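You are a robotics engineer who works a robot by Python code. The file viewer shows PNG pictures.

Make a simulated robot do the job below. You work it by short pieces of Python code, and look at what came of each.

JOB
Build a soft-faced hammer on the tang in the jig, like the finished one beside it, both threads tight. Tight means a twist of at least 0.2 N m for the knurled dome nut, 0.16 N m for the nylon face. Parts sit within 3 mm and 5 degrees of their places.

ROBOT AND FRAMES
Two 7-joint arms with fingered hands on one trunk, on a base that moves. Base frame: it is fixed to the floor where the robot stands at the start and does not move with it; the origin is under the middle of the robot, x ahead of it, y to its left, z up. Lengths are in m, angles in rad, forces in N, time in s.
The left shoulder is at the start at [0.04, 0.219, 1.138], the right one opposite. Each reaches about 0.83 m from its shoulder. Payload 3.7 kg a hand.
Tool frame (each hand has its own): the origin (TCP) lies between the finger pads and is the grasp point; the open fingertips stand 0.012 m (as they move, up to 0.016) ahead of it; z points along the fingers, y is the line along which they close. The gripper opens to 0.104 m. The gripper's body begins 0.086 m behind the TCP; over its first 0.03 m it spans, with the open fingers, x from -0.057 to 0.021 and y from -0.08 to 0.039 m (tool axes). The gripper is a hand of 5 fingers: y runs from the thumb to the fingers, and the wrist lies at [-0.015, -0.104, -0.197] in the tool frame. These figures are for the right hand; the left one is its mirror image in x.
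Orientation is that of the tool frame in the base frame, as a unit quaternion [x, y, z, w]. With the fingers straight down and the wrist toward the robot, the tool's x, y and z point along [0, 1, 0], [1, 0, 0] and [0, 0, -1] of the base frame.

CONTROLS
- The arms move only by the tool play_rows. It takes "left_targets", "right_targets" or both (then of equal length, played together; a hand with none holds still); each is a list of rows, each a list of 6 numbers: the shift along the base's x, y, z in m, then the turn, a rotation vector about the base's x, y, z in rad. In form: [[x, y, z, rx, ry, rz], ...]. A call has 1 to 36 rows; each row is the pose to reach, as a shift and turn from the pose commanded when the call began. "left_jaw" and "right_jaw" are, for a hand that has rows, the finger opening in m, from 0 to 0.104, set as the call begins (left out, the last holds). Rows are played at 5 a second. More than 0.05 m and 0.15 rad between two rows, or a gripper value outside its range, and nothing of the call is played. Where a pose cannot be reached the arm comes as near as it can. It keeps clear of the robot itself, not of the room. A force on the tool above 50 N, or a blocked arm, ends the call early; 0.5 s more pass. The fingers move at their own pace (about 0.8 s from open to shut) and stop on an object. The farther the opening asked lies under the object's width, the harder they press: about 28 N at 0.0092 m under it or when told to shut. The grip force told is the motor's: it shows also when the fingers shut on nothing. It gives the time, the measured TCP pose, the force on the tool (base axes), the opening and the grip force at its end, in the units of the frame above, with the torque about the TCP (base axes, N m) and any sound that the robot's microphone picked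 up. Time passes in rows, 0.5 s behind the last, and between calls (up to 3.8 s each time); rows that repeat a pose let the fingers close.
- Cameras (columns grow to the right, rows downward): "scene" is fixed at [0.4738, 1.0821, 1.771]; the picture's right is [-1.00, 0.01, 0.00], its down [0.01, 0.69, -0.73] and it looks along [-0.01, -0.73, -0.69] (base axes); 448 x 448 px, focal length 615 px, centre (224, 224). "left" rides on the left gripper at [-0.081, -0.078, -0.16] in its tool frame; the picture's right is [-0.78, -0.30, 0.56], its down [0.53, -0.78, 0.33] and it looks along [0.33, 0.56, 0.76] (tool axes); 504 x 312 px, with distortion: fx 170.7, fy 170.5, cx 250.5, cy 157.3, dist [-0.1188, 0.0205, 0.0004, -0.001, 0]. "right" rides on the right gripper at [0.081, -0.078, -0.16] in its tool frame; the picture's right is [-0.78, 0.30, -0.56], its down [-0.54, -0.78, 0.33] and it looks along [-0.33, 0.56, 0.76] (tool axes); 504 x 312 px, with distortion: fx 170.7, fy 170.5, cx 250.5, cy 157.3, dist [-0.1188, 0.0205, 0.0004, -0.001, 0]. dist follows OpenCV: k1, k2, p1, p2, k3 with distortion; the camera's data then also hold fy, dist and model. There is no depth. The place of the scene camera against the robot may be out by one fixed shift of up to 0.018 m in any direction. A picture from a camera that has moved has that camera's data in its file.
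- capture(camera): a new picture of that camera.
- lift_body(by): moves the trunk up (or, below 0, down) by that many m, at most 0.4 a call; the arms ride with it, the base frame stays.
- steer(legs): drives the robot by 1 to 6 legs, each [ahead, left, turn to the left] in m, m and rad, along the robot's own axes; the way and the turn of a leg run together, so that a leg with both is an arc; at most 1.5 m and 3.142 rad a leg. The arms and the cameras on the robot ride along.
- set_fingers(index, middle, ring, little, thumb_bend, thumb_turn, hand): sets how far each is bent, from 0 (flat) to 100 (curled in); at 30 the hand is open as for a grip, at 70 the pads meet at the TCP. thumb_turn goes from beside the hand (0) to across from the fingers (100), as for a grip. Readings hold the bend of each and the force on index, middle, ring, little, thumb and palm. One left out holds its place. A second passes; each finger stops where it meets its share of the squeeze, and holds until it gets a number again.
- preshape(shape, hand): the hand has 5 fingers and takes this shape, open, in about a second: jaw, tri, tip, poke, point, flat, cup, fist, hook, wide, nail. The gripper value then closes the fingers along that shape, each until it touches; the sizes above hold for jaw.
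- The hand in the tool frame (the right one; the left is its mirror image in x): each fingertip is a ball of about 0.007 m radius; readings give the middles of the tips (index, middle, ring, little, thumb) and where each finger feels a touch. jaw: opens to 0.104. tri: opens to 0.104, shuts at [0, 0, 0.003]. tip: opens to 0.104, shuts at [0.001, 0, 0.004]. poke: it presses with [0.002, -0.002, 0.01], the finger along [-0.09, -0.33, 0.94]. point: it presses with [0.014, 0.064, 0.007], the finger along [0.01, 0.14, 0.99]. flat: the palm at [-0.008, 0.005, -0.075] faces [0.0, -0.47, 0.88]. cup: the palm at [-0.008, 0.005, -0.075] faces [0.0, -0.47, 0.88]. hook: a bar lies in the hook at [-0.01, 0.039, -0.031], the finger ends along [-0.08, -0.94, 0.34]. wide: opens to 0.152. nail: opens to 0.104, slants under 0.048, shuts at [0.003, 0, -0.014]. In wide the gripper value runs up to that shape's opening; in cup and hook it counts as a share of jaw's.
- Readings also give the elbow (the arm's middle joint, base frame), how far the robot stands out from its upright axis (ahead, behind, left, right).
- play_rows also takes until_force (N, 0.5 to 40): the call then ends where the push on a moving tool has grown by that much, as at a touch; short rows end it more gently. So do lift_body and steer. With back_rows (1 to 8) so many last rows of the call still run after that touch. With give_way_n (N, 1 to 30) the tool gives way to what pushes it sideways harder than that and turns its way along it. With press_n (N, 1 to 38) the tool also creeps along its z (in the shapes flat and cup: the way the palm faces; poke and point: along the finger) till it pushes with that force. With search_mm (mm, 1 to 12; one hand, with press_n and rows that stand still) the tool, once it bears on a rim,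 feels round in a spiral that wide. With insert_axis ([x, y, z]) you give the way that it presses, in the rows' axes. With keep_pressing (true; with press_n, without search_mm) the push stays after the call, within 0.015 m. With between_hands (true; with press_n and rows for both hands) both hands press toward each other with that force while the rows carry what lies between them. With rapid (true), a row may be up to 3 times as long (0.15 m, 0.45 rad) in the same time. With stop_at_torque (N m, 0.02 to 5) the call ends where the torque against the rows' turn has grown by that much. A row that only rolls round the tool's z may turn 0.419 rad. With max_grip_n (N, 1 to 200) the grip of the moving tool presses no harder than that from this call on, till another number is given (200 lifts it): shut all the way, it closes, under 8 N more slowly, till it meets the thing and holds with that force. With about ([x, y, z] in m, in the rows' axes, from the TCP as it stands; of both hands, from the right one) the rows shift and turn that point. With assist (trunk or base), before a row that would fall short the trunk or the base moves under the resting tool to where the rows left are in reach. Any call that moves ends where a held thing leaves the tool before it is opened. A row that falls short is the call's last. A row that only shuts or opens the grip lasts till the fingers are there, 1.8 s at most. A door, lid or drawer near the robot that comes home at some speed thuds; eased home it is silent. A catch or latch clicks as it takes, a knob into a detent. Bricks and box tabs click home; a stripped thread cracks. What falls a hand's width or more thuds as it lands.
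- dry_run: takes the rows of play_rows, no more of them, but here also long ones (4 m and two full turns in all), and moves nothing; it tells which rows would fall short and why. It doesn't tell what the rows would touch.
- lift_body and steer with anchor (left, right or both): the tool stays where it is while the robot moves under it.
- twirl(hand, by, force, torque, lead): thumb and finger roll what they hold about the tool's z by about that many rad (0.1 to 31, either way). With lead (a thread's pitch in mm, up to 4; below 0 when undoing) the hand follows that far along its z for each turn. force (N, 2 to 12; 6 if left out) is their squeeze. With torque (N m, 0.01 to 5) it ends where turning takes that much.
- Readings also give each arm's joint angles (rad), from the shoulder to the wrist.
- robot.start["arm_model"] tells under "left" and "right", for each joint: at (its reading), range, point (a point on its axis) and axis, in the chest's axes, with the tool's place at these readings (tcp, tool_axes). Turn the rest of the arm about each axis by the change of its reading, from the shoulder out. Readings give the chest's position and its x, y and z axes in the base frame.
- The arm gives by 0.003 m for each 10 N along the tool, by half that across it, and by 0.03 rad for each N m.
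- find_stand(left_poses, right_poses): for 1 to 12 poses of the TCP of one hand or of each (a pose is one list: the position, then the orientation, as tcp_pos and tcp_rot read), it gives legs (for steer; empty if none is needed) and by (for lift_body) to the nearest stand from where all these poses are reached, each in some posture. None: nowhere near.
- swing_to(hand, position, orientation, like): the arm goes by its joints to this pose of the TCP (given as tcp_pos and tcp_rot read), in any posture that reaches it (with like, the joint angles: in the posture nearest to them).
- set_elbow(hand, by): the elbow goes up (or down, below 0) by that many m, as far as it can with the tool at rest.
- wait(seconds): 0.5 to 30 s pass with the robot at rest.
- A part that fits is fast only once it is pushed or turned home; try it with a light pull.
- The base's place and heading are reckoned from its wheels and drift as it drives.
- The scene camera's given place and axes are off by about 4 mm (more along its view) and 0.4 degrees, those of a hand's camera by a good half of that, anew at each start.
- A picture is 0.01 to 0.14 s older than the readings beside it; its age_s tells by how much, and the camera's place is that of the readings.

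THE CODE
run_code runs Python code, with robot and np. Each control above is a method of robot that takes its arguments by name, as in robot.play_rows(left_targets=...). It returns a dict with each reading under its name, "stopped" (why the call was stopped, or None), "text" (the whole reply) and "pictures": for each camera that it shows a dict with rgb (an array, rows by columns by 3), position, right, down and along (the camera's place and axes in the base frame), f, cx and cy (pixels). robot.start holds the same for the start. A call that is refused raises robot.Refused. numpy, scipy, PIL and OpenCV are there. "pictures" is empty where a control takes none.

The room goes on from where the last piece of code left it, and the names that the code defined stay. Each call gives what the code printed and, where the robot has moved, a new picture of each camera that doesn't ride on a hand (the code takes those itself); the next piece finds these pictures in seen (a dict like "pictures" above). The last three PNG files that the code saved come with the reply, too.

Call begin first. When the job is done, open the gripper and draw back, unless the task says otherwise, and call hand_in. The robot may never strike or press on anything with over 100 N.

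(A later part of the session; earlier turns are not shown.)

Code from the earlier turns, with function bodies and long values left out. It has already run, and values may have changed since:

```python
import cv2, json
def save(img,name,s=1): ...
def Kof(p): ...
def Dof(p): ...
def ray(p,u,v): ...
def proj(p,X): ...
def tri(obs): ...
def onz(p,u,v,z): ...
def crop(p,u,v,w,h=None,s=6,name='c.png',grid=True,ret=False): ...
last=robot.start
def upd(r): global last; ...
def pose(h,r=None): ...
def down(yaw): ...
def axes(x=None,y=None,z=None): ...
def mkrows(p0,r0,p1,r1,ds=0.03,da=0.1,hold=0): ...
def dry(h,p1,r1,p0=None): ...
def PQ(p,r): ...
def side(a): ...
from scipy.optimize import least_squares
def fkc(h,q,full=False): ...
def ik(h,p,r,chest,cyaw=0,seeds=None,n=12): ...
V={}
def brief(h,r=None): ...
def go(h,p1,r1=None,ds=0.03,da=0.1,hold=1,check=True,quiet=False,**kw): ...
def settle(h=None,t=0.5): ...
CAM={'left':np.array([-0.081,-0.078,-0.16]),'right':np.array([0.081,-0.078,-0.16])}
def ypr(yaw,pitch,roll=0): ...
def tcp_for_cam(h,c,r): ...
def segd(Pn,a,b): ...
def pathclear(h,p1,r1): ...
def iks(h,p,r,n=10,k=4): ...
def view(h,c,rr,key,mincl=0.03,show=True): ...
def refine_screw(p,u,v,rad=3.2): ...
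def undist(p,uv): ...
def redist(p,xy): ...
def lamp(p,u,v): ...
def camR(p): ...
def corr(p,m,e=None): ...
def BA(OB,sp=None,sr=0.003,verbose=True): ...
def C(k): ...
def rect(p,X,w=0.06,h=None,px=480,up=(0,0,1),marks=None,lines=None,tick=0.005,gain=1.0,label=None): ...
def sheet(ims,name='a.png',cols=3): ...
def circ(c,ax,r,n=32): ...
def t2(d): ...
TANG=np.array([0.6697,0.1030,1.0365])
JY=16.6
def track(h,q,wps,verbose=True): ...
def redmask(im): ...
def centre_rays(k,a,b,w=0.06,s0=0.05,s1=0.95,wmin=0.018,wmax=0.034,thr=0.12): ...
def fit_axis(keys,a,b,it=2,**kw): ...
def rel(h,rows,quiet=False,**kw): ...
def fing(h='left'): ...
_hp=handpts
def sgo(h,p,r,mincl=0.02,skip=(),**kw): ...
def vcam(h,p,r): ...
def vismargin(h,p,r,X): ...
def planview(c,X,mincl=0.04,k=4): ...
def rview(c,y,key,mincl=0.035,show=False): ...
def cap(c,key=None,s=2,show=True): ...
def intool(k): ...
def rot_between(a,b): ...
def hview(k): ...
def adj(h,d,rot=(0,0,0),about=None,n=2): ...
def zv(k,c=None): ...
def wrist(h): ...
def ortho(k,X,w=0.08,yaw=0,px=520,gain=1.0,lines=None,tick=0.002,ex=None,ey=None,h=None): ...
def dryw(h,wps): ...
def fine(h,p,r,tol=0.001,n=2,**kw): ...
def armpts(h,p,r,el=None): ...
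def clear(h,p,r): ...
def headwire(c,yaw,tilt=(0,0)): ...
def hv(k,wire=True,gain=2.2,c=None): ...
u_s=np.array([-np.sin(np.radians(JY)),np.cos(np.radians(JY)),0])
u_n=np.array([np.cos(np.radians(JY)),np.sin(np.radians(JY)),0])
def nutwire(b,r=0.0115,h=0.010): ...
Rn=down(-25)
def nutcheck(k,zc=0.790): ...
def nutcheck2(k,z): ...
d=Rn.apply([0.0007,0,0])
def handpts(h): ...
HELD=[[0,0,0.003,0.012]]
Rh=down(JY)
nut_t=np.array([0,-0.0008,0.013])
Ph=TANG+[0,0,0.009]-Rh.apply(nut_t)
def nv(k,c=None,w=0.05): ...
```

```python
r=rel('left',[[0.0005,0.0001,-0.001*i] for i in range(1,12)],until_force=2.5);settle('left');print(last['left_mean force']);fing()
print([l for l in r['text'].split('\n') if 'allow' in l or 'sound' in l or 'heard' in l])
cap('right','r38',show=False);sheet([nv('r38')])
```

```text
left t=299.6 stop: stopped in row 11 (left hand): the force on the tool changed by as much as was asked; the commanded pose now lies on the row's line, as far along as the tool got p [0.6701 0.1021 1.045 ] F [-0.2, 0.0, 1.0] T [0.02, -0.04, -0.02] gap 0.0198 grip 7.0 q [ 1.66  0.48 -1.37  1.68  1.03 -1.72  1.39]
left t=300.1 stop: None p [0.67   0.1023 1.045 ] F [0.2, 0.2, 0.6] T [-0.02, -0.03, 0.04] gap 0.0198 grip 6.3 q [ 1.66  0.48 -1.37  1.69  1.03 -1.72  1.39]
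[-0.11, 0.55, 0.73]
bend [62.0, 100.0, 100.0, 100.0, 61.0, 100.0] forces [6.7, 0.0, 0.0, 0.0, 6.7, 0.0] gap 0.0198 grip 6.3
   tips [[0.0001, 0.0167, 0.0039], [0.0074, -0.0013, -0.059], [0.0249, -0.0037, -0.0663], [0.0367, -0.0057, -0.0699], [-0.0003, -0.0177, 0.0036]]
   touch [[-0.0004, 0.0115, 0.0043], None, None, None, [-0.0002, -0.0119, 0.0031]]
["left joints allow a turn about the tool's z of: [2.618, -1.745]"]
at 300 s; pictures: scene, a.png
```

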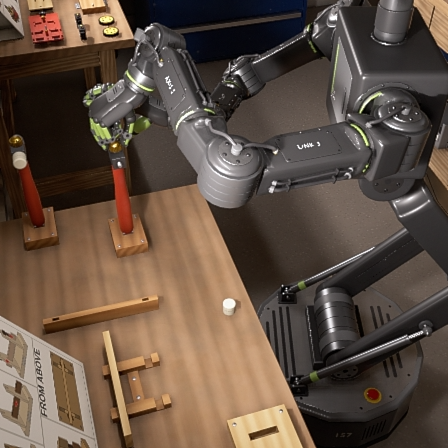

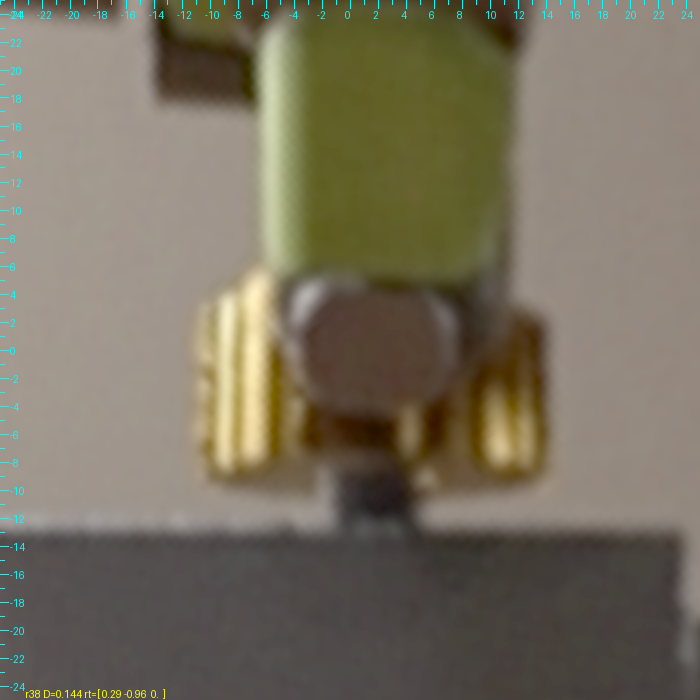

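```python
def tw(by,torque,lead=1.0,force=6,h='left'):
    kw=dict(hand=h,by=by,force=force,torque=torque)
    if lead: kw['lead']=lead
    r=upd(robot.twirl(**kw));brief(h)
    base=set(robot.start.keys())
    print([l for l in r['text'].split('\n') if l.split(':')[0] not in base and not l.startswith(('left_touch','right_touch'))]);return r
r=tw(6.3,0.1);fing()
cap('right','r39',show=False);sheet([nv('r38'),nv('r39')])
```

```text
left t=322.6 stop: None p [0.6713 0.1027 1.0439] F [-0.9, 0.3, -0.3] T [-0.01, 0.0, 0.02] gap 0.0282 grip 0.0 q [ 1.66  0.48 -1.37  1.69  1.02 -1.72  1.39]
['fingers rolled: 6.318', 'strokes: 11']
bend [58.0, 96.0, 98.0, 98.0, 59.0, 100.0] forces [0.0, 0.1, 0.1, 0.1, 0.1, 0.0] gap 0.0282 grip 0.0
   tips [[0.0, 0.0214, 0.0039], [0.0084, -0.0017, -0.0512], [0.0249, -0.0052, -0.0596], [0.0356, -0.007, -0.0653], [-0.0002, -0.0218, 0.0027]]
   touch None
at 323 s; pictures: scene, a.png
```

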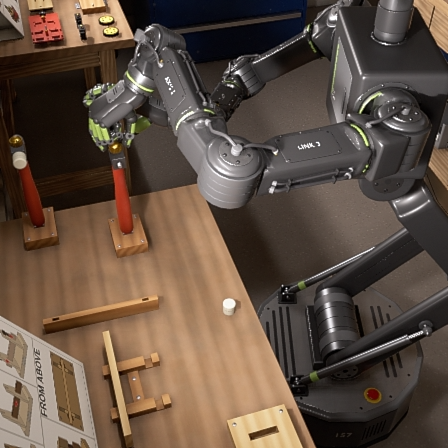

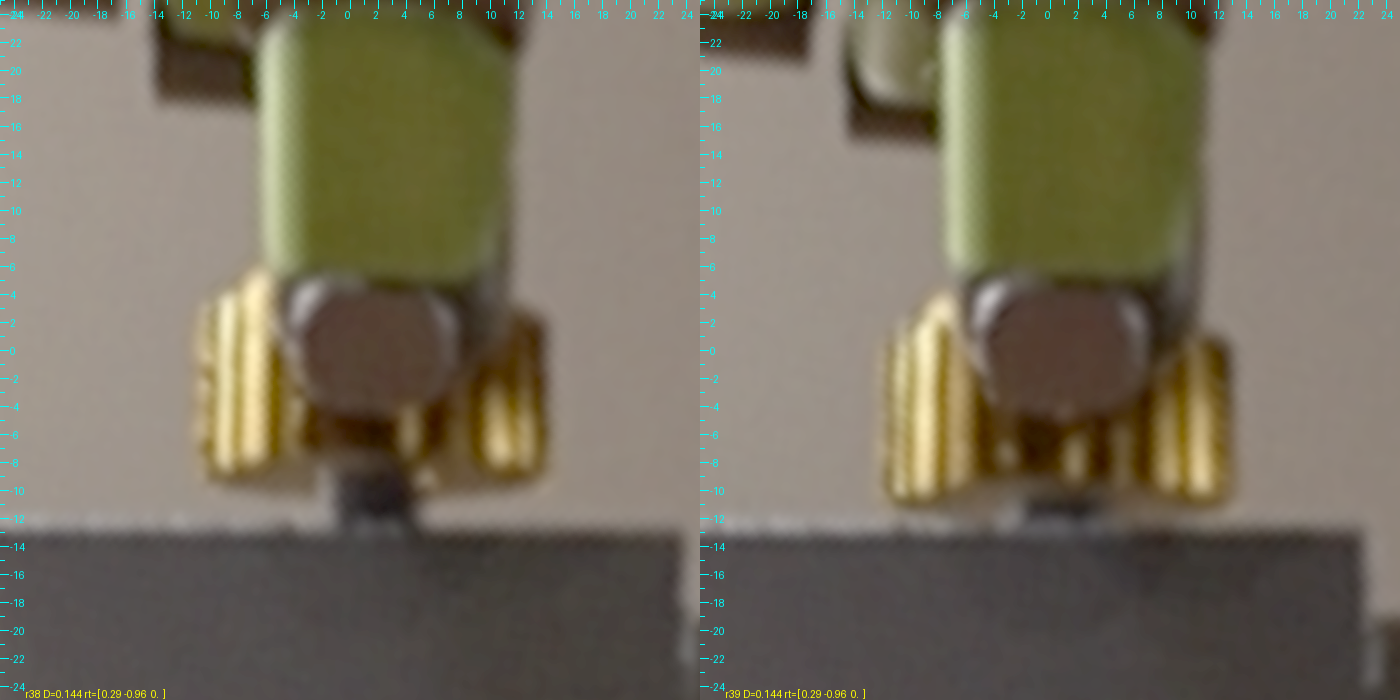

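```python
rel('left',[[0,0,-0.001]]*2)
r=tw(14,0.1,lead=1.7);fing()
cap('right','r40',show=False);sheet([nv('r39'),nv('r40')])
```

```text
left t=323.4 stop: None p [0.6708 0.1027 1.0431] F [0.0, 0.1, -0.4] T [0.05, 0.0, 0.01] gap 0.0271 grip 0.1 q [ 1.66  0.48 -1.37  1.69  1.02 -1.72  1.39]
left t=365.3 stop: None p [0.6702 0.1035 1.0398] F [0.0, 1.5, 0.6] T [0.01, 0.01, 0.0] gap 0.0252 grip 0.1 q [ 1.66  0.48 -1.37  1.69  1.02 -1.71  1.39]
['left_mean force: [-0.05, -0.31, -0.08]', 'right_mean force: [-0.19, 0.03, -0.13]', 'fingers rolled: 14.015', 'strokes: 20']
bend [60.0, 96.0, 97.0, 98.0, 64.0, 100.0] forces [0.1, 0.1, 0.1, 0.0, 0.2, 0.1] gap 0.0252 grip 0.1
   tips [[-0.0074, 0.0201, 0.0037], [0.0069, -0.0026, -0.0514], [0.0245, -0.0085, -0.0585], [0.0355, -0.0071, -0.0642], [0.0072, -0.0203, 0.003]]
   touch None
at 366 s; pictures: scene, a.png
```

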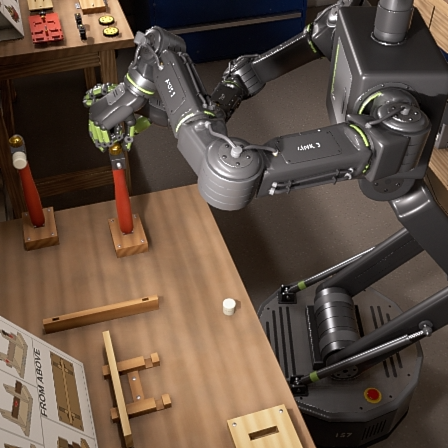

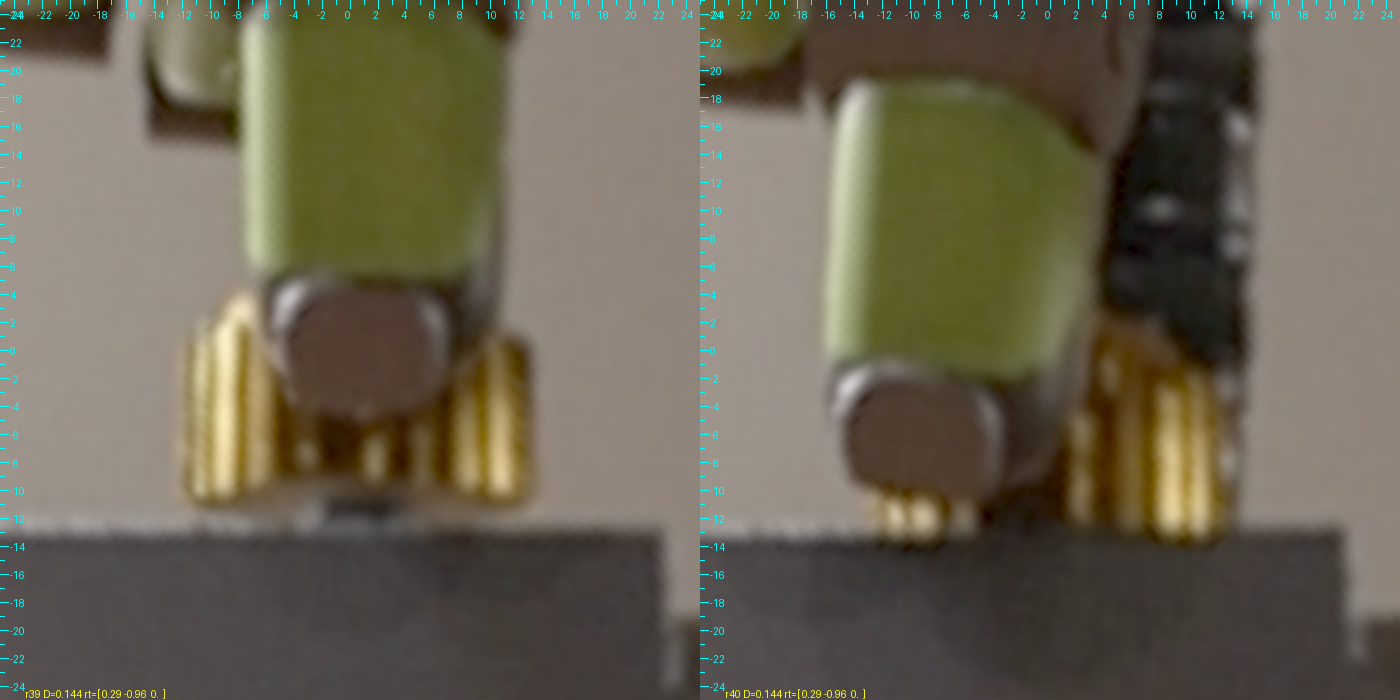

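```python
r=tw(6,0.1,lead=1.0);fing();print(r['text'])
cap('right','r41',show=False);sheet([nv('r40'),nv('r41')])
```

```text
left t=384.5 stop: None p [0.67   0.1022 1.0396] F [0.4, 0.0, -0.1] T [-0.01, 0.01, 0.0] gap 0.0293 grip 0.0 q [ 1.65  0.48 -1.37  1.7   1.02 -1.71  1.4 ]
['left_mean force: [-0.27, 0.26, 0.12]', 'right_mean force: [0.17, 0.33, -0.24]', 'fingers rolled: 5.952', 'strokes: 8']
bend [58.0, 95.0, 97.0, 98.0, 60.0, 100.0] forces [0.0, 0.0, 0.0, 0.1, 0.0, 0.0] gap 0.0293 grip 0.0
   tips [[-0.0011, 0.0224, 0.0043], [0.0069, -0.0026, -0.0514], [0.0248, -0.0069, -0.0581], [0.0365, -0.007, -0.0636], [0.0, -0.0221, 0.0028]]
   touch None
clock: 384.5
left_tcp_pos: [0.67, 0.1022, 1.0396]
left_tcp_rot: [0.599, 0.801, -0.001, 0.004]
left_contact_force: [0.4, 0.0, -0.1]
left_mean force: [-0.27, 0.26, 0.12]
left_ft_torque: [-0.01, 0.01, 0.0]
left_finger_gap: 0.0293
left_grip_force: 0.0
left_shape: tip
left_bend: [58.0, 95.0, 97.0, 98.0, 60.0, 100.0]
left_finger forces: [0.0, 0.0, 0.0, 0.1, 0.0, 0.0]
left_fingertips: [[-0.0011, 0.0224, 0.0043], [0.0069, -0.0026, -0.0514], [0.0248, -0.0069, -0.0581], [0.0365, -0.007, -0.0636], [0.0, -0.0221, 0.0028]]
left_joint angles: [1.653, 0.485, -1.37, 1.695, 1.016, -1.712, 1.395]
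left_elbow: [0.4462, 0.3504, 1.1694]
right_tcp_pos: [0.7118, -0.0148, 1.0145]
right_tcp_rot: [0.593, 0.598, 0.38, 0.382]
right_contact_force: [-0.5, -0.3, 0.2]
right_mean force: [0.17, 0.33, -0.24]
right_ft_torque: [0.0, -0.01, 0.01]
right_finger_gap: 0.1036
right_grip_force: 0.1
right_shape: jaw
right_bend: [30.0, 30.0, 30.0, 30.0, 30.0, 97.0]
right_finger forces: [0.0, 0.0, 0.0, 0.0, 0.0, 0.0]
right_fingertips: [[0.0053, 0.0585, 0.0032], [-0.0105, 0.0584, 0.0047], [-0.0281, 0.0604, -0.0006], [-0.0434, 0.0568, -0.0191], [0.0, -0.0588, 0.0019]]
right_joint angles: [0.867, 0.333, -1.218, 1.841, -0.784, -1.271, 1.389]
right_elbow: [0.3983, -0.302, 0.9501]
trunk travel left (down, up): [-0.379, 0.092]
robot x, y, heading: [0.1166, 0.0021, 0.0]
stands out: [0.63, 0.356, 0.418, 0.37]
chest position: [0.1222, -0.0004, 1.1426]
chest axes: [[1.0, 0.0, -0.0025], [0.0, 1.0, -0.0004], [0.0025, 0.0004, 1.0]]
fingers rolled: 5.952
strokes: 8
at 385 s; pictures: scene, a.png
```

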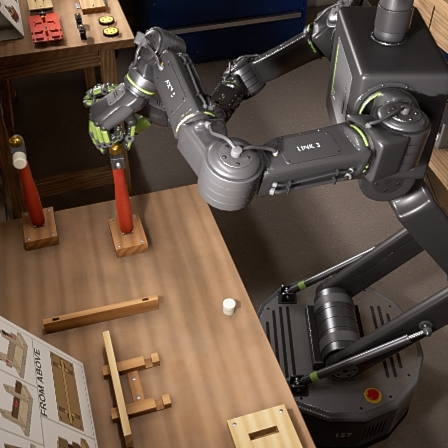

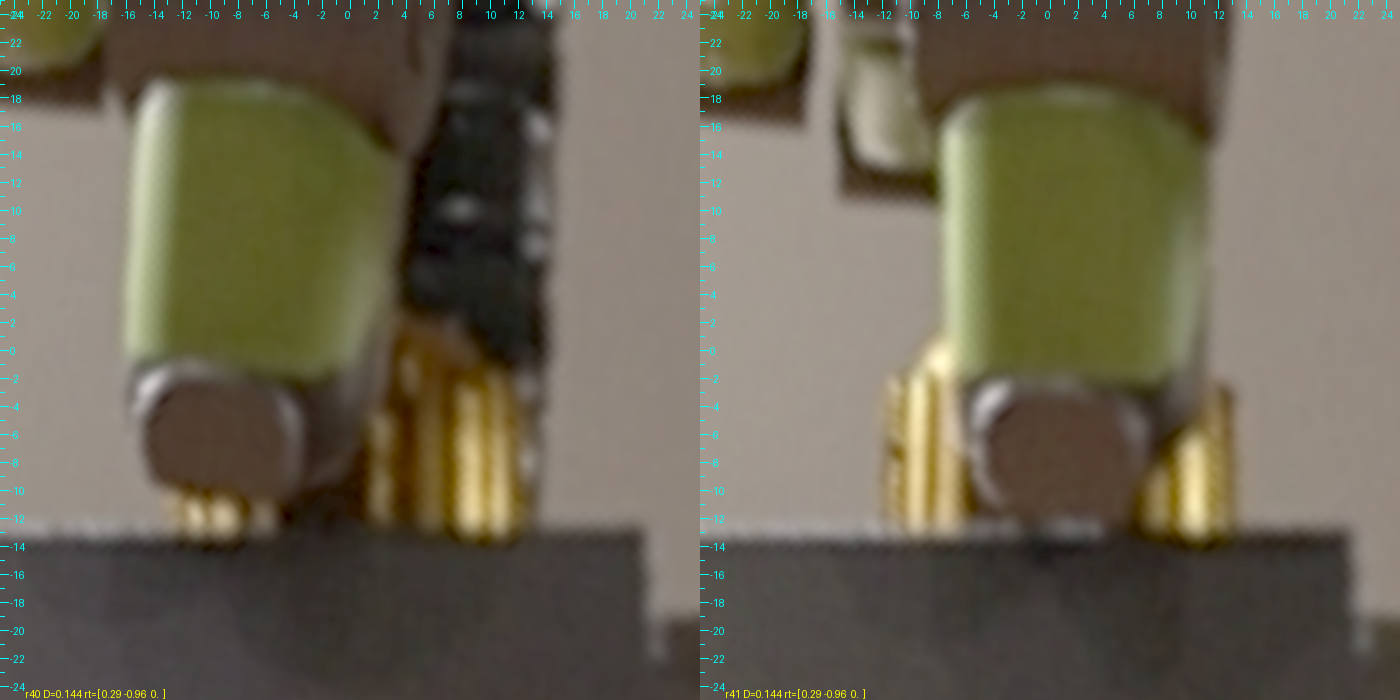

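```python
r=tw(6,0.1,lead=0.5,force=8);fing()
cap('right','r42',show=False);sheet([nv('r41'),nv('r42')])
```

```text
left t=405.2 stop: None p [0.6703 0.103  1.0406] F [1.1, -0.2, -0.3] T [0.03, -0.01, 0.0] gap 0.0286 grip 0.1 q [ 1.65  0.48 -1.37  1.69  1.02 -1.72  1.39]
['left_mean force: [-0.05, -0.06, -0.08]', 'right_mean force: [-0.03, 0.12, 0.19]', 'fingers rolled: 5.969', 'strokes: 9']
bend [58.0, 96.0, 97.0, 99.0, 60.0, 100.0] forces [0.0, 0.1, 0.0, 0.0, 0.1, 0.0] gap 0.0286 grip 0.1
   tips [[-0.0011, 0.0224, 0.0043], [0.008, -0.0041, -0.0505], [0.0251, -0.006, -0.0586], [0.036, -0.0067, -0.0647], [0.0011, -0.0224, 0.0028]]
   touch None
at 405 s; pictures: scene, a.png
```

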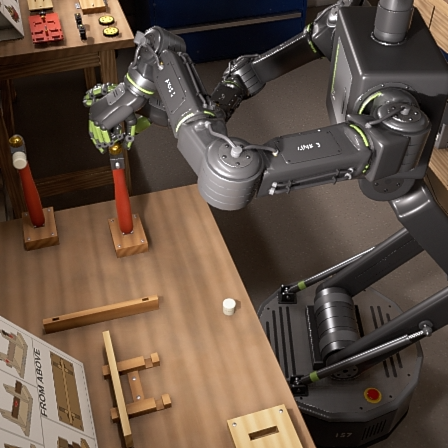

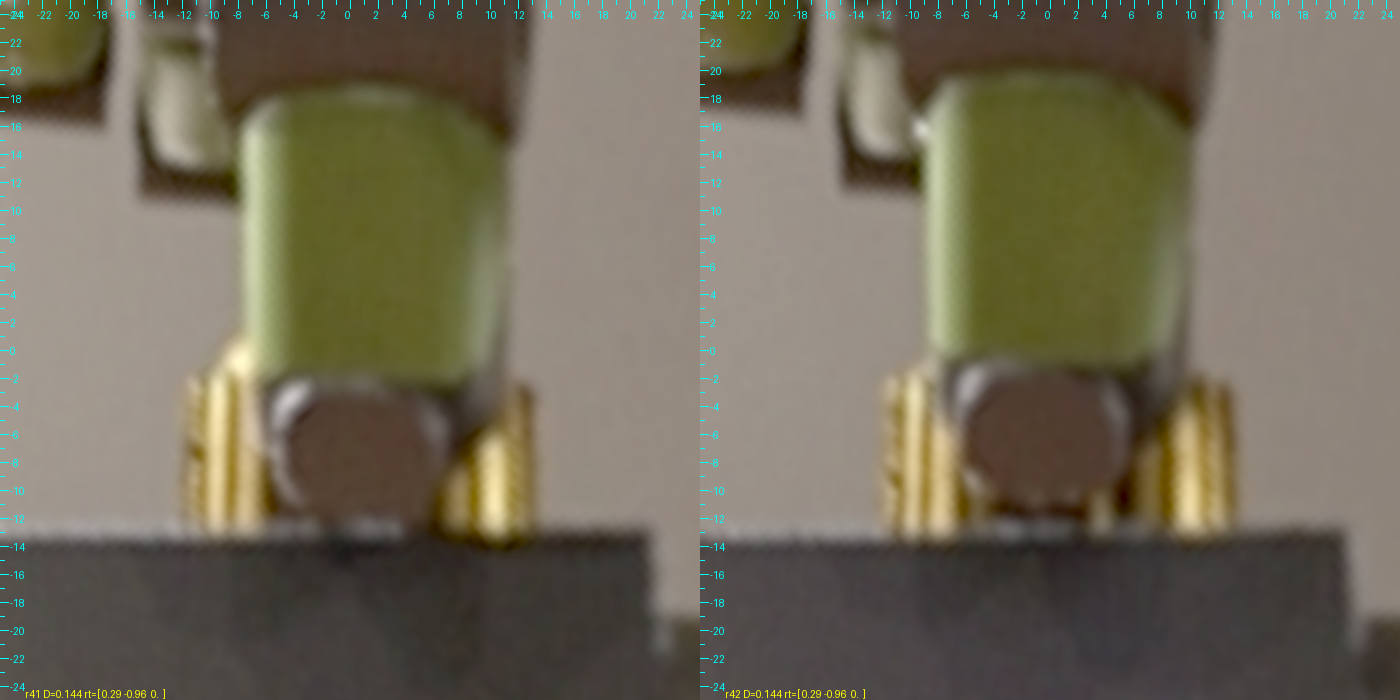

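```python
rel('left',[[0,0,0]]*3,jaw=0.04)
rel('left',[[0,0,0.008*i] for i in (1,2,3)])
rview([0.545,0.065,1.03],(0,60,0),'r43',mincl=0.025)
cap('left','l46',show=False)
sheet([nv('r43',c=TANG-[0,0,0.004]),ortho('l46',TANG-[0,0,0.009],0.09,JY+90,700,gain=1.5)])
```

```text
left t=406.3 stop: None p [0.6704 0.1031 1.0407] F [0.6, 0.1, -0.2] T [0.0, -0.01, -0.03] gap 0.0388 grip 0.0 q [ 1.66  0.48 -1.37  1.69  1.02 -1.72  1.39]
left t=407.3 stop: None p [0.6714 0.1016 1.0643] F [0.1, 0.6, -0.1] T [-0.01, -0.01, -0.01] gap 0.0388 grip 0.1 q [ 1.69  0.47 -1.34  1.66  1.05 -1.74  1.36]
{'tang': 0.08, 'ref': 0.116, 'refhead': 0.115, 'jig': 0.153, 'head': 0.057, 'board': 0.409, 'bar': 0.279, 'table': 0.169, 'other': 0.067}
at 408 s; pictures: scene, a.png
```

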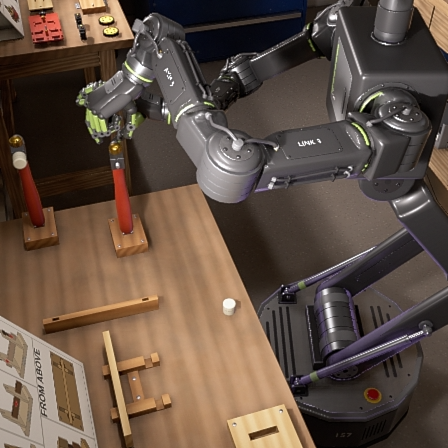

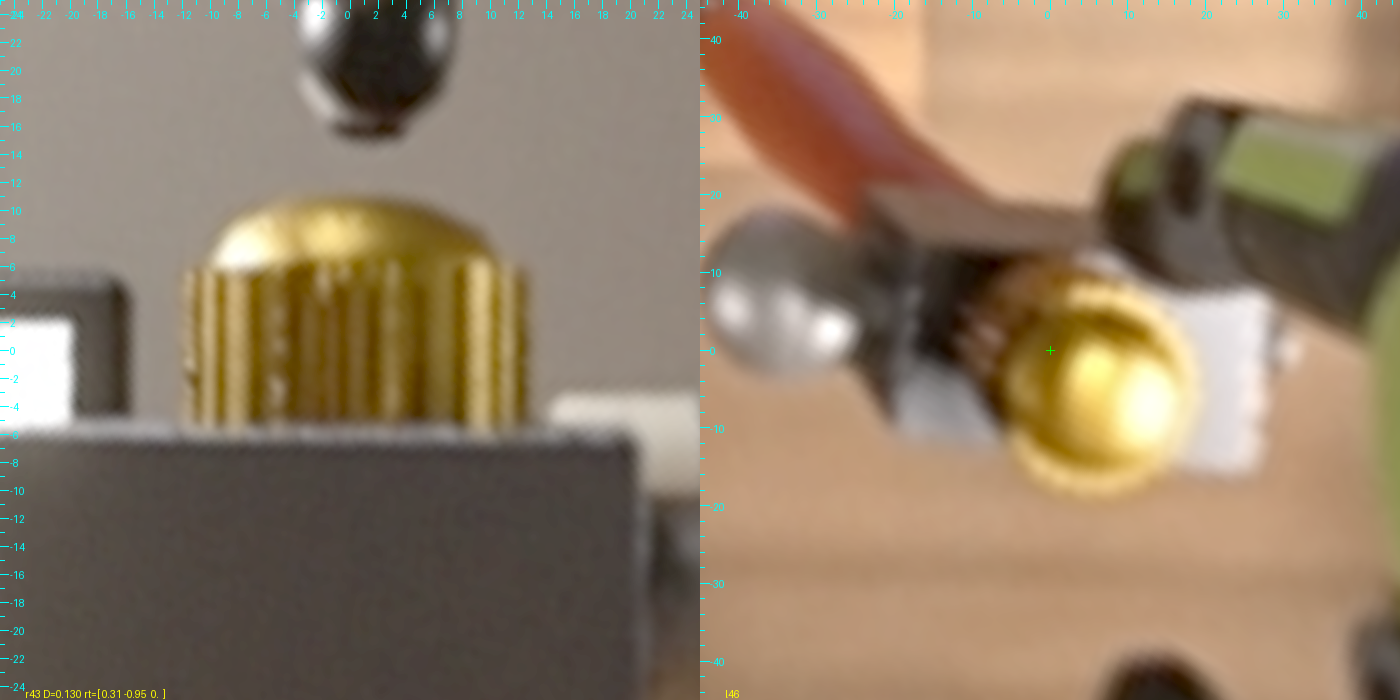

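```python
HELD=[]
rel('left',[[0,0,0.008*i] for i in (1,2)])
sgo('left',[0.665,0.17,1.075],down(0),mincl=0.01);settle();cap('left','l47',show=False)
def topv(k,gain=1.5):
    z=1.0283;c=np.array([TANG[0],TANG[1],z])
    return ortho(k,c,0.08,JY+90,780,gain=gain,lines=[[c+u_s*a+u_n*b for a in (-.04,.04)] for b in (-.013,.013)],h=0.06)
sheet([topv('l37'),topv('l47')])
```

```text
left t=409.1 stop: None p [0.671  0.1009 1.0795] F [-0.4, 0.8, -0.5] T [0.02, -0.01, 0.02] gap 0.0388 grip 0.0 q [ 1.72  0.46 -1.32  1.63  1.06 -1.76  1.34]
{'tang': 0.02, 'ref': 0.153, 'refhead': 0.145, 'jig': 0.251, 'head': 0.035, 'board': 0.26, 'bar': 0.286, 'table': 0.284, 'other': 0.078}
left t=410.3 stop: None p [0.6634 0.1724 1.0771] F [0.4, -0.4, -0.2] T [0.03, 0.01, 0.03] gap 0.0388 grip 0.0 q [ 1.68  0.73 -1.27  1.76  1.17 -1.57  0.97]
    err mm [-1.6  2.4  2.1] deg [0.   0.   0.16]
at 411 s; pictures: scene, a.png
```

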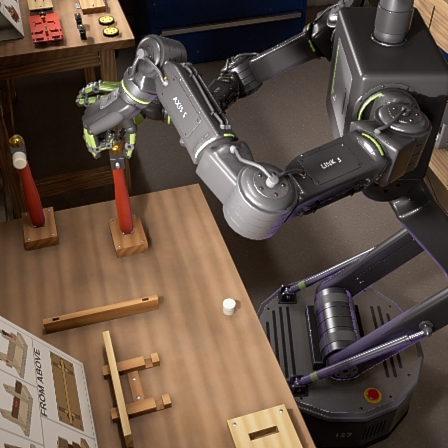

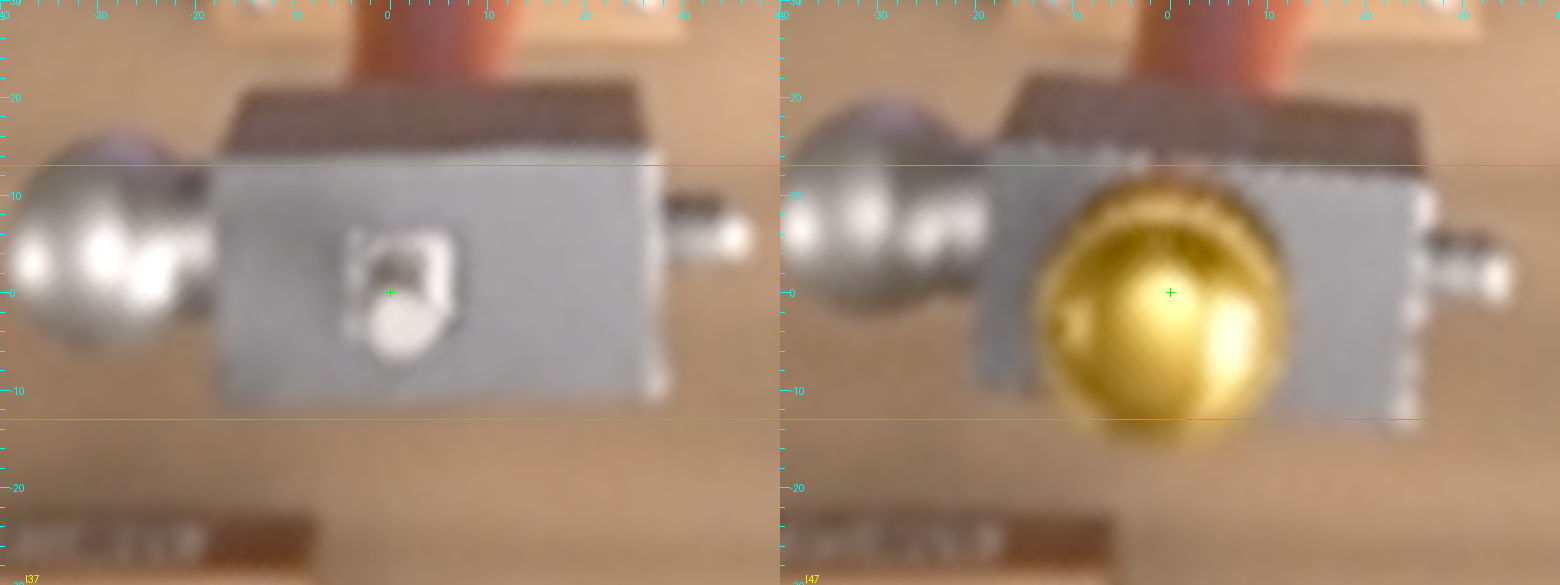

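```python
ZH=1.0153
def hdir(yaw): a=np.radians(JY+90+yaw);return np.array([np.cos(a),np.sin(a),0])
ballc=np.array([TANG[0],TANG[1],ZH])-0.032*hdir(-5);print(ballc)
Rb=axes(x=[0,0,1],z=u_s)
pre=ballc-0.07*u_s
mid=np.array([0.70,-0.12,1.02])
print(pathclear('right',mid,ypr(50,75)))
print(dryw('right',[(mid,ypr(50,75)),(pre-0.04*u_s,Rb),(pre,Rb),(ballc,Rb)]))
iks('right',ballc,Rb)
```

```text
[0.6761 0.0717 1.0153]
{'tang': 0.087, 'ref': 0.121, 'refhead': 0.12, 'jig': 0.158, 'head': 0.063, 'board': 0.421, 'bar': 0.294, 'table': 0.136, 'other': 0.12}
(13, 'every row is in reach')
   0.71 [ 1.45  0.49 -1.85  1.37  0.78  0.46  2.27] elbow [ 0.45 -0.35  1.1 ]
   0.62 [ 0.73  0.22 -0.56  1.37  1.74 -0.76  0.5 ] elbow [ 0.38 -0.28  0.92]
   0.58 [ 1.53  0.46 -1.99  1.37 -2.17 -0.52 -0.99] elbow [ 0.45 -0.34  1.12]
   0.36 [ 0.74  0.23 -0.58  1.37 -1.38  0.75 -2.65] elbow [ 0.38 -0.28  0.92]
at 411 s; pictures: scene
```

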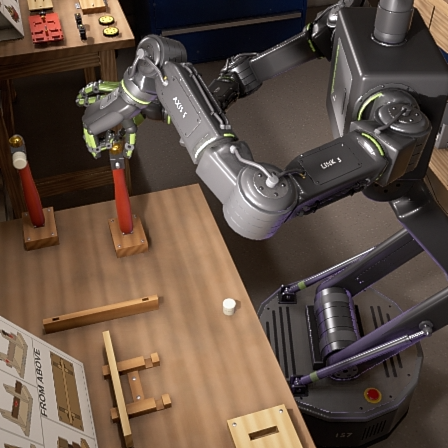

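```python
sgo('right',mid,ypr(50,75))
upd(robot.preshape(shape='tip',hand='right'))
sgo('right',pre-0.04*u_s,Rb,jaw=0.042)
go('right',ballc-0.035*u_s,Rb,ds=0.015);settle('right');fing('right');print(last['right_elbow'])
cap('left','l48');cap('right','r44')
```

```text
{'tang': 0.087, 'ref': 0.121, 'refhead': 0.12, 'jig': 0.158, 'head': 0.063, 'board': 0.421, 'bar': 0.294, 'table': 0.136, 'other': 0.12}
right t=413.9 stop: None p [ 0.7015 -0.1206  1.0196] F [0.2, -0.4, -0.4] T [0.06, -0.02, 0.02] gap 0.1036 grip 0.0 q [ 0.47  0.56 -0.38  1.6  -0.57  0.52  1.43]
    err mm [ 1.5 -0.6 -0.4] deg [0.2  0.14 0.39]
{'tang': 0.126, 'ref': 0.113, 'refhead': 0.1, 'jig': 0.175, 'head': 0.091, 'board': 0.432, 'bar': 0.362, 'table': 0.137, 'other': 0.187}
right t=419.3 stop: None p [ 0.7054 -0.0346  1.0151] F [0.5, -0.3, 0.4] T [0.02, -0.01, 0.01] gap 0.0418 grip 0.1 q [ 1.21  0.65 -1.41  1.23 -0.05  0.66  2.89]
    err mm [-2.2 -0.8 -0.2] deg [-0.29  0.02  0.24]
right t=421.1 stop: None p [0.6875 0.0379 1.0141] F [-0.1, 0.3, -0.3] T [-0.02, -0.02, -0.05] gap 0.0418 grip 0.0 q [ 1.23  0.56 -1.48  1.34  0.08  0.45  2.77]
    err mm [ 1.4 -0.2 -1.2] deg [ 0.34  0.05 -0.39]
right t=421.6 stop: None p [0.6875 0.0381 1.0141] F [-0.3, -0.2, 0.6] T [0.0, 0.0, 0.01] gap 0.0418 grip 0.0 q [ 1.23  0.56 -1.48  1.34  0.08  0.45  2.77]
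bend [53.0, 93.0, 95.0, 96.0, 54.0, 100.0] forces [0.1, 0.1, 0.0, 0.1, 0.0, 0.0] gap 0.0418 grip 0.0
   tips [[-0.0001, 0.0286, 0.004], [-0.0085, -0.0041, -0.0476], [-0.0251, -0.0073, -0.0554], [-0.0372, -0.0086, -0.0621], [0.0, -0.0297, 0.0034]]
   touch None
[0.4223, -0.3731, 1.0492]
at 422 s; pictures: scene, l48.png, r44.png
```

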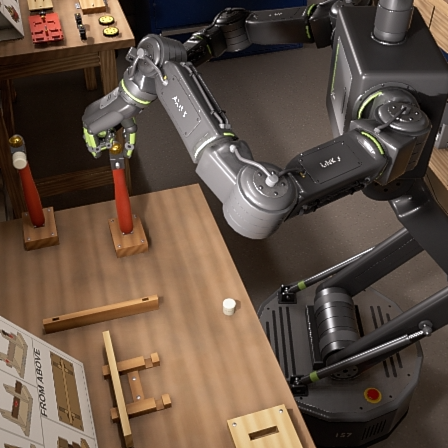

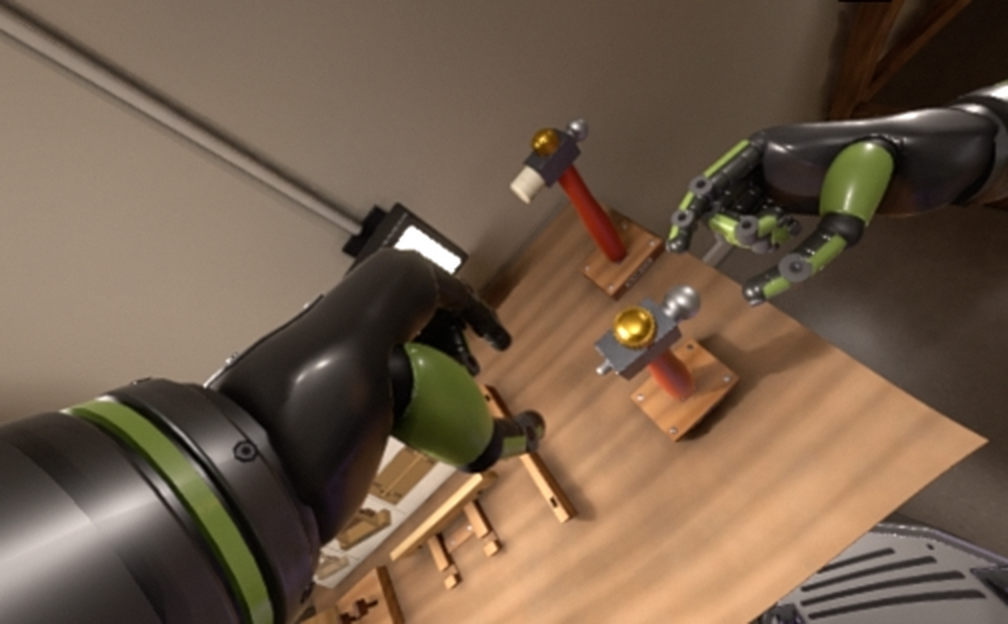

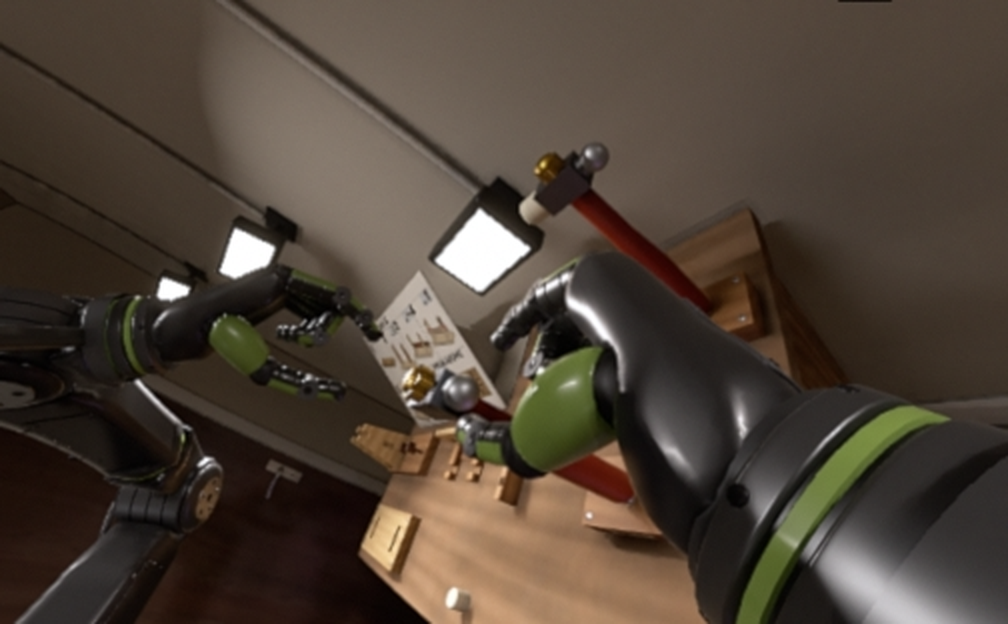

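```python
bc=t2(dict(l48=(682,302.5),r44=(459.5,392)));print(ballc)
bc=(bc+ballc)/2
tgt=bc-0.003*u_s
d=tgt-pose('right')[0];print(d)
rel('right',[d*i/8 for i in range(1,9)]+[d],until_force=3)
rel('right',[[0,0,0]]*3,jaw=0.03,max_grip_n=6,quiet=True)
rel('right',[[0,0,0]]*4,jaw=0.014,max_grip_n=8);fing('right');settle();print(last['right_mean force'])
cap('left','l49',show=False)
sheet([topv('l48'),topv('l49')])
```

```text
[0.6757 0.0701 1.0153] [0.2 0.2]
[0.6761 0.0717 1.0153]
[-0.0107  0.0299  0.0012]
right t=424.5 stop: None p [0.6776 0.069  1.0162] F [-0.2, -0.4, -0.7] T [0.0, -0.01, -0.03] gap 0.0418 grip 0.1 q [ 1.24  0.52 -1.5   1.39  0.15  0.37  2.7 ]
right t=427.2 stop: None p [0.678  0.0685 1.0159] F [0.4, 0.1, 0.1] T [0.01, 0.01, -0.03] gap 0.0163 grip 4.2 q [ 1.24  0.52 -1.5   1.38  0.15  0.37  2.7 ]
bend [62.0, 97.0, 99.0, 100.0, 63.0, 100.0] forces [3.9, 0.1, 0.0, 0.0, 3.6, 0.0] gap 0.0163 grip 4.2
   tips [[0.0014, 0.0162, 0.0047], [-0.0081, -0.0041, -0.0544], [-0.0242, -0.0061, -0.0614], [-0.0361, -0.0059, -0.0665], [-0.0003, -0.0166, 0.0038]]
   touch [[-0.0012, 0.011, 0.0051], None, None, None, [0.0001, -0.011, 0.0038]]
[0.0, -0.03, 0.07]
at 428 s; pictures: scene, a.png
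```

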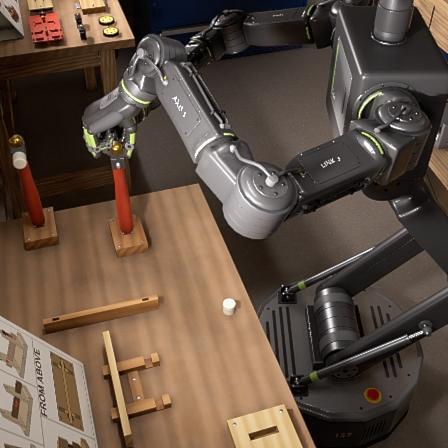

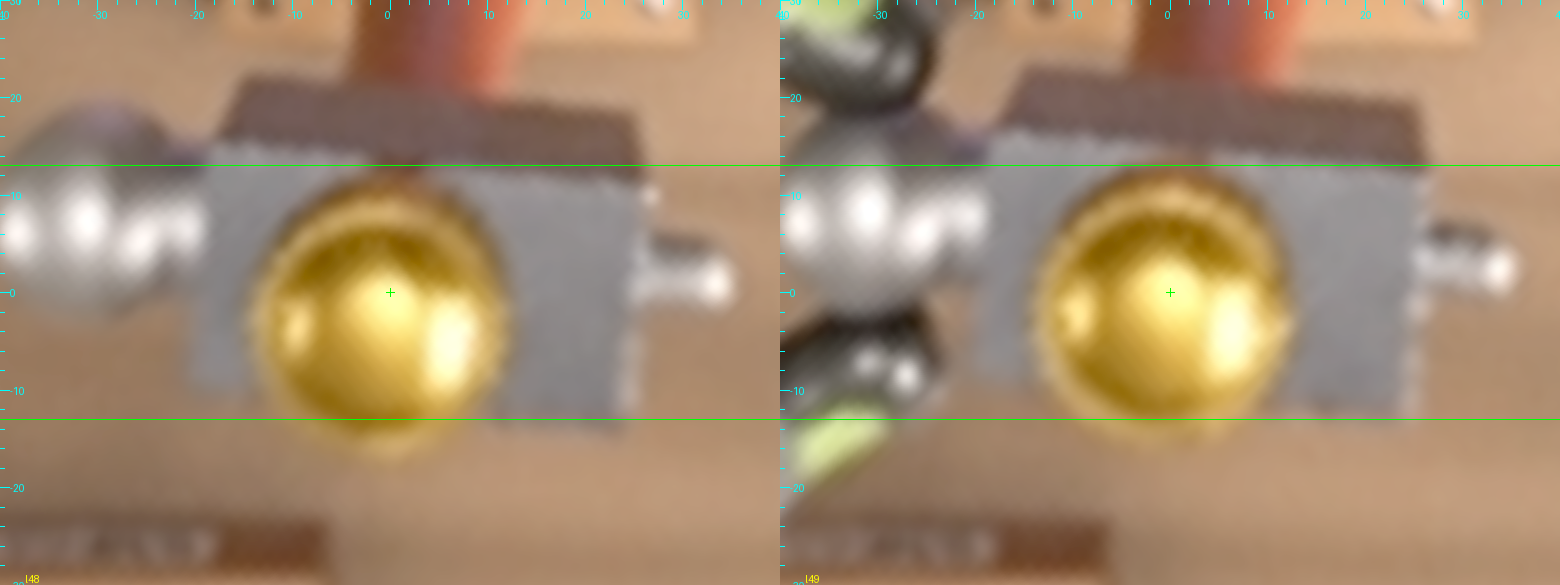

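```python
def headyaw(k):
    c=np.array([TANG[0],TANG[1],1.0283]);p=C(k)
    xs=np.r_[np.arange(-15,-7,1.),np.arange(8,23,1.)];ys=np.arange(8,19,0.1);E=[]
    for x in xs:
        uv=proj(p,c+x/1000*u_s-ys[:,None]/1000*u_n).astype(np.float32)
        b=cv2.remap(p['rgb'].astype(np.float32),uv[None,:,0],uv[None,:,1],cv2.INTER_CUBIC)[0][:,2]
        g=-np.gradient(cv2.GaussianBlur(b.reshape(-1,1),(1,0),sigmaX=0.1,sigmaY=5).ravel());i=np.argmax(g)
        w=np.clip(g-0.5*g[i],0,None)*(np.abs(ys-ys[i])<1.5);E.append((w@ys)/w.sum())
    E=np.array(E);o=least_squares(lambda a:a[0]*xs+a[1]-E,[0,13],loss='soft_l1',f_scale=0.2)
    return round(float(np.degrees(np.arctan(o.x[0]))),2),round(float(o.x[1]),2),round(float(o.fun.std()),2)
print([headyaw(k) for k in ('l37','l47','l48','l49')])
rel('right',[[0,0,0]]*4,jaw=0.008,max_grip_n=12);fing('right')
for i in range(4):
    rel('right',[u_n*0.001]*2,quiet=True);settle(t=0.8);cap('left','l50',show=False)
    y=headyaw('l50');print(i,np.array(last['right_mean force'])@u_n,last['right_finger forces'],y)
    if y[0]>-0.3: break
sheet([topv('l49'),topv('l50')])
```

```text
[(1.78, 14.07, 0.12), (-5.64, 13.94, 0.1), (-5.87, 13.62, 0.14), (-5.71, 14.91, 0.12)]
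right t=429.1 stop: None p [0.6779 0.0686 1.0161] F [-0.1, 0.3, 0.6] T [0.01, -0.03, -0.01] gap 0.0167 grip 11.4 q [ 1.23  0.52 -1.5   1.38  0.15  0.37  2.7 ]
bend [63.0, 100.0, 100.0, 100.0, 63.0, 100.0] forces [10.3, 0.0, 0.0, 0.1, 9.7, 0.0] gap 0.0167 grip 11.4
   tips [[-0.0006, 0.0156, 0.0042], [-0.0084, -0.0017, -0.0582], [-0.0255, -0.004, -0.0647], [-0.0371, -0.0059, -0.0718], [-0.0003, -0.0166, 0.0038]]
   touch [[-0.0015, 0.0118, 0.0043], None, None, None, [0.0002, -0.0118, 0.0033]]
0 -0.14099987475093917 [10.8, 0.1, 0.0, 0.1, 11.3, 0.1] (-5.48, 13.22, 0.16)
1 0.00994490673156462 [10.3, 0.0, 0.1, 0.1, 11.1, 0.0] (-5.71, 12.91, 0.11)
2 0.11362445322640058 [10.8, 0.0, 0.0, 0.0, 11.0, 0.0] (-5.61, 12.86, 0.1)
3 -0.06440653703196624 [10.9, 0.0, 0.0, 0.1, 11.1, 0.1] (-5.59, 12.05, 0.15)
at 435 s; pictures: scene, a.png
```

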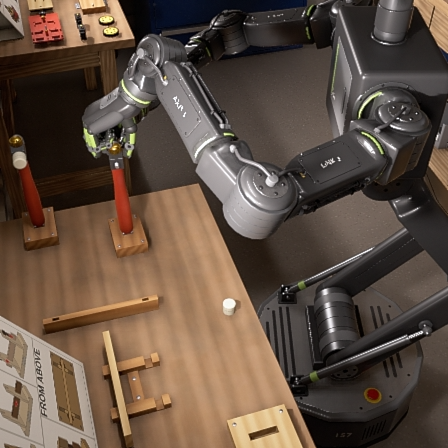

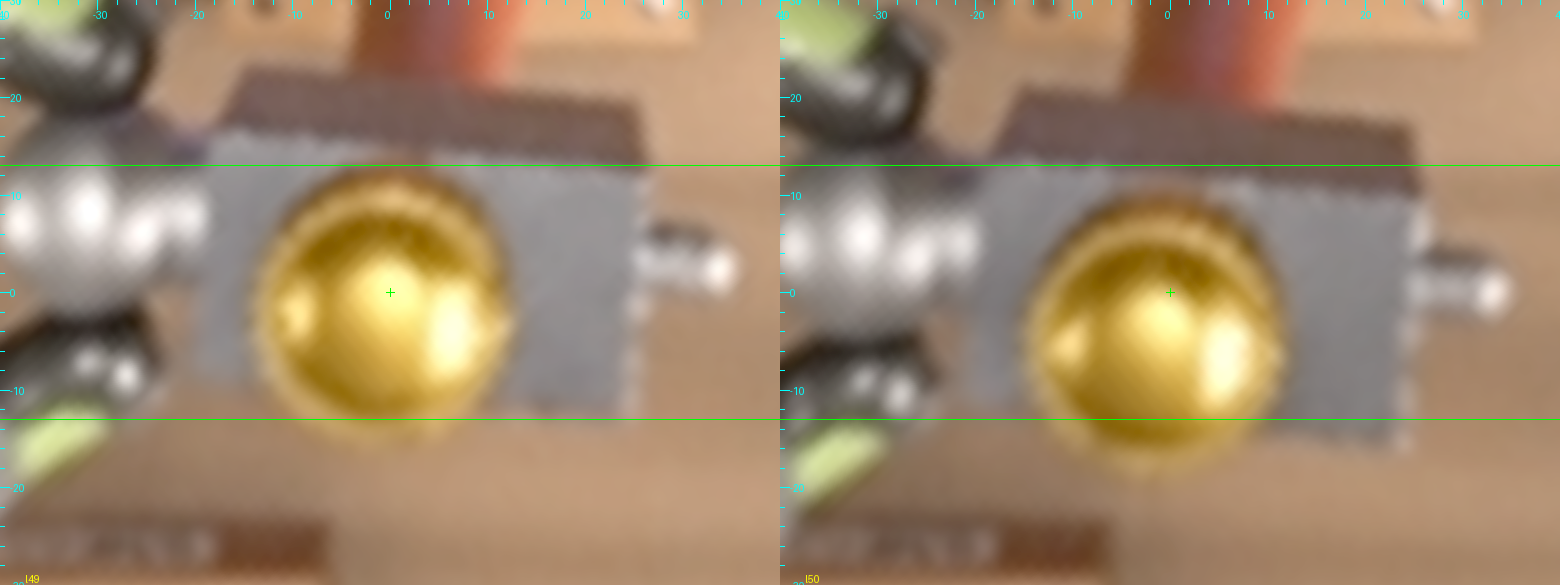

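```python
rel('right',[-u_n*0.0015,-u_n*0.003,-u_n*0.003])
rel('right',[[0,0,0]]*3,jaw=0.042)
rel('right',[-u_s*0.012*i for i in range(1,8)])
cap('left','l51',show=False);print(headyaw('l51'))
COL=np.array([TANG[0],TANG[1],0.811])
def colv(k,gain=1.5,z=0.8115): 
    c=np.array([TANG[0],TANG[1],z]);return ortho(k,c,0.05,JY+90,520,gain=gain,tick=0.001,lines=[[c+u_s*a*.0095+u_n*b*.0095 for a,b in [(1,1),(1,-1),(-1,-1),(-1,1),(1,1)]]])
sheet([colv(k) for k in ('l18','l21','r3','l39','l41','l31')])
```

```text
right t=435.3 stop: None p [0.6779 0.0694 1.0163] F [0.0, 0.5, -0.4] T [-0.02, -0.05, 0.01] gap 0.0176 grip 12.3 q [ 1.24  0.52 -1.5   1.38  0.15  0.37  2.7 ]
right t=437.0 stop: None p [0.6775 0.0693 1.0168] F [0.2, -0.1, -0.1] T [-0.02, -0.01, 0.0] gap 0.0421 grip 0.0 q [ 1.24  0.52 -1.5   1.38  0.15  0.37  2.7 ]
right t=438.9 stop: None p [ 0.7006 -0.0127  1.0168] F [-0.2, -0.2, 0.8] T [-0.01, 0.01, 0.0] gap 0.0421 grip 0.1 q [ 1.28  0.64 -1.54  1.28  0.15  0.58  2.75]
(-5.87, 13.56, 0.15)
at 439 s; pictures: scene, a.png
```

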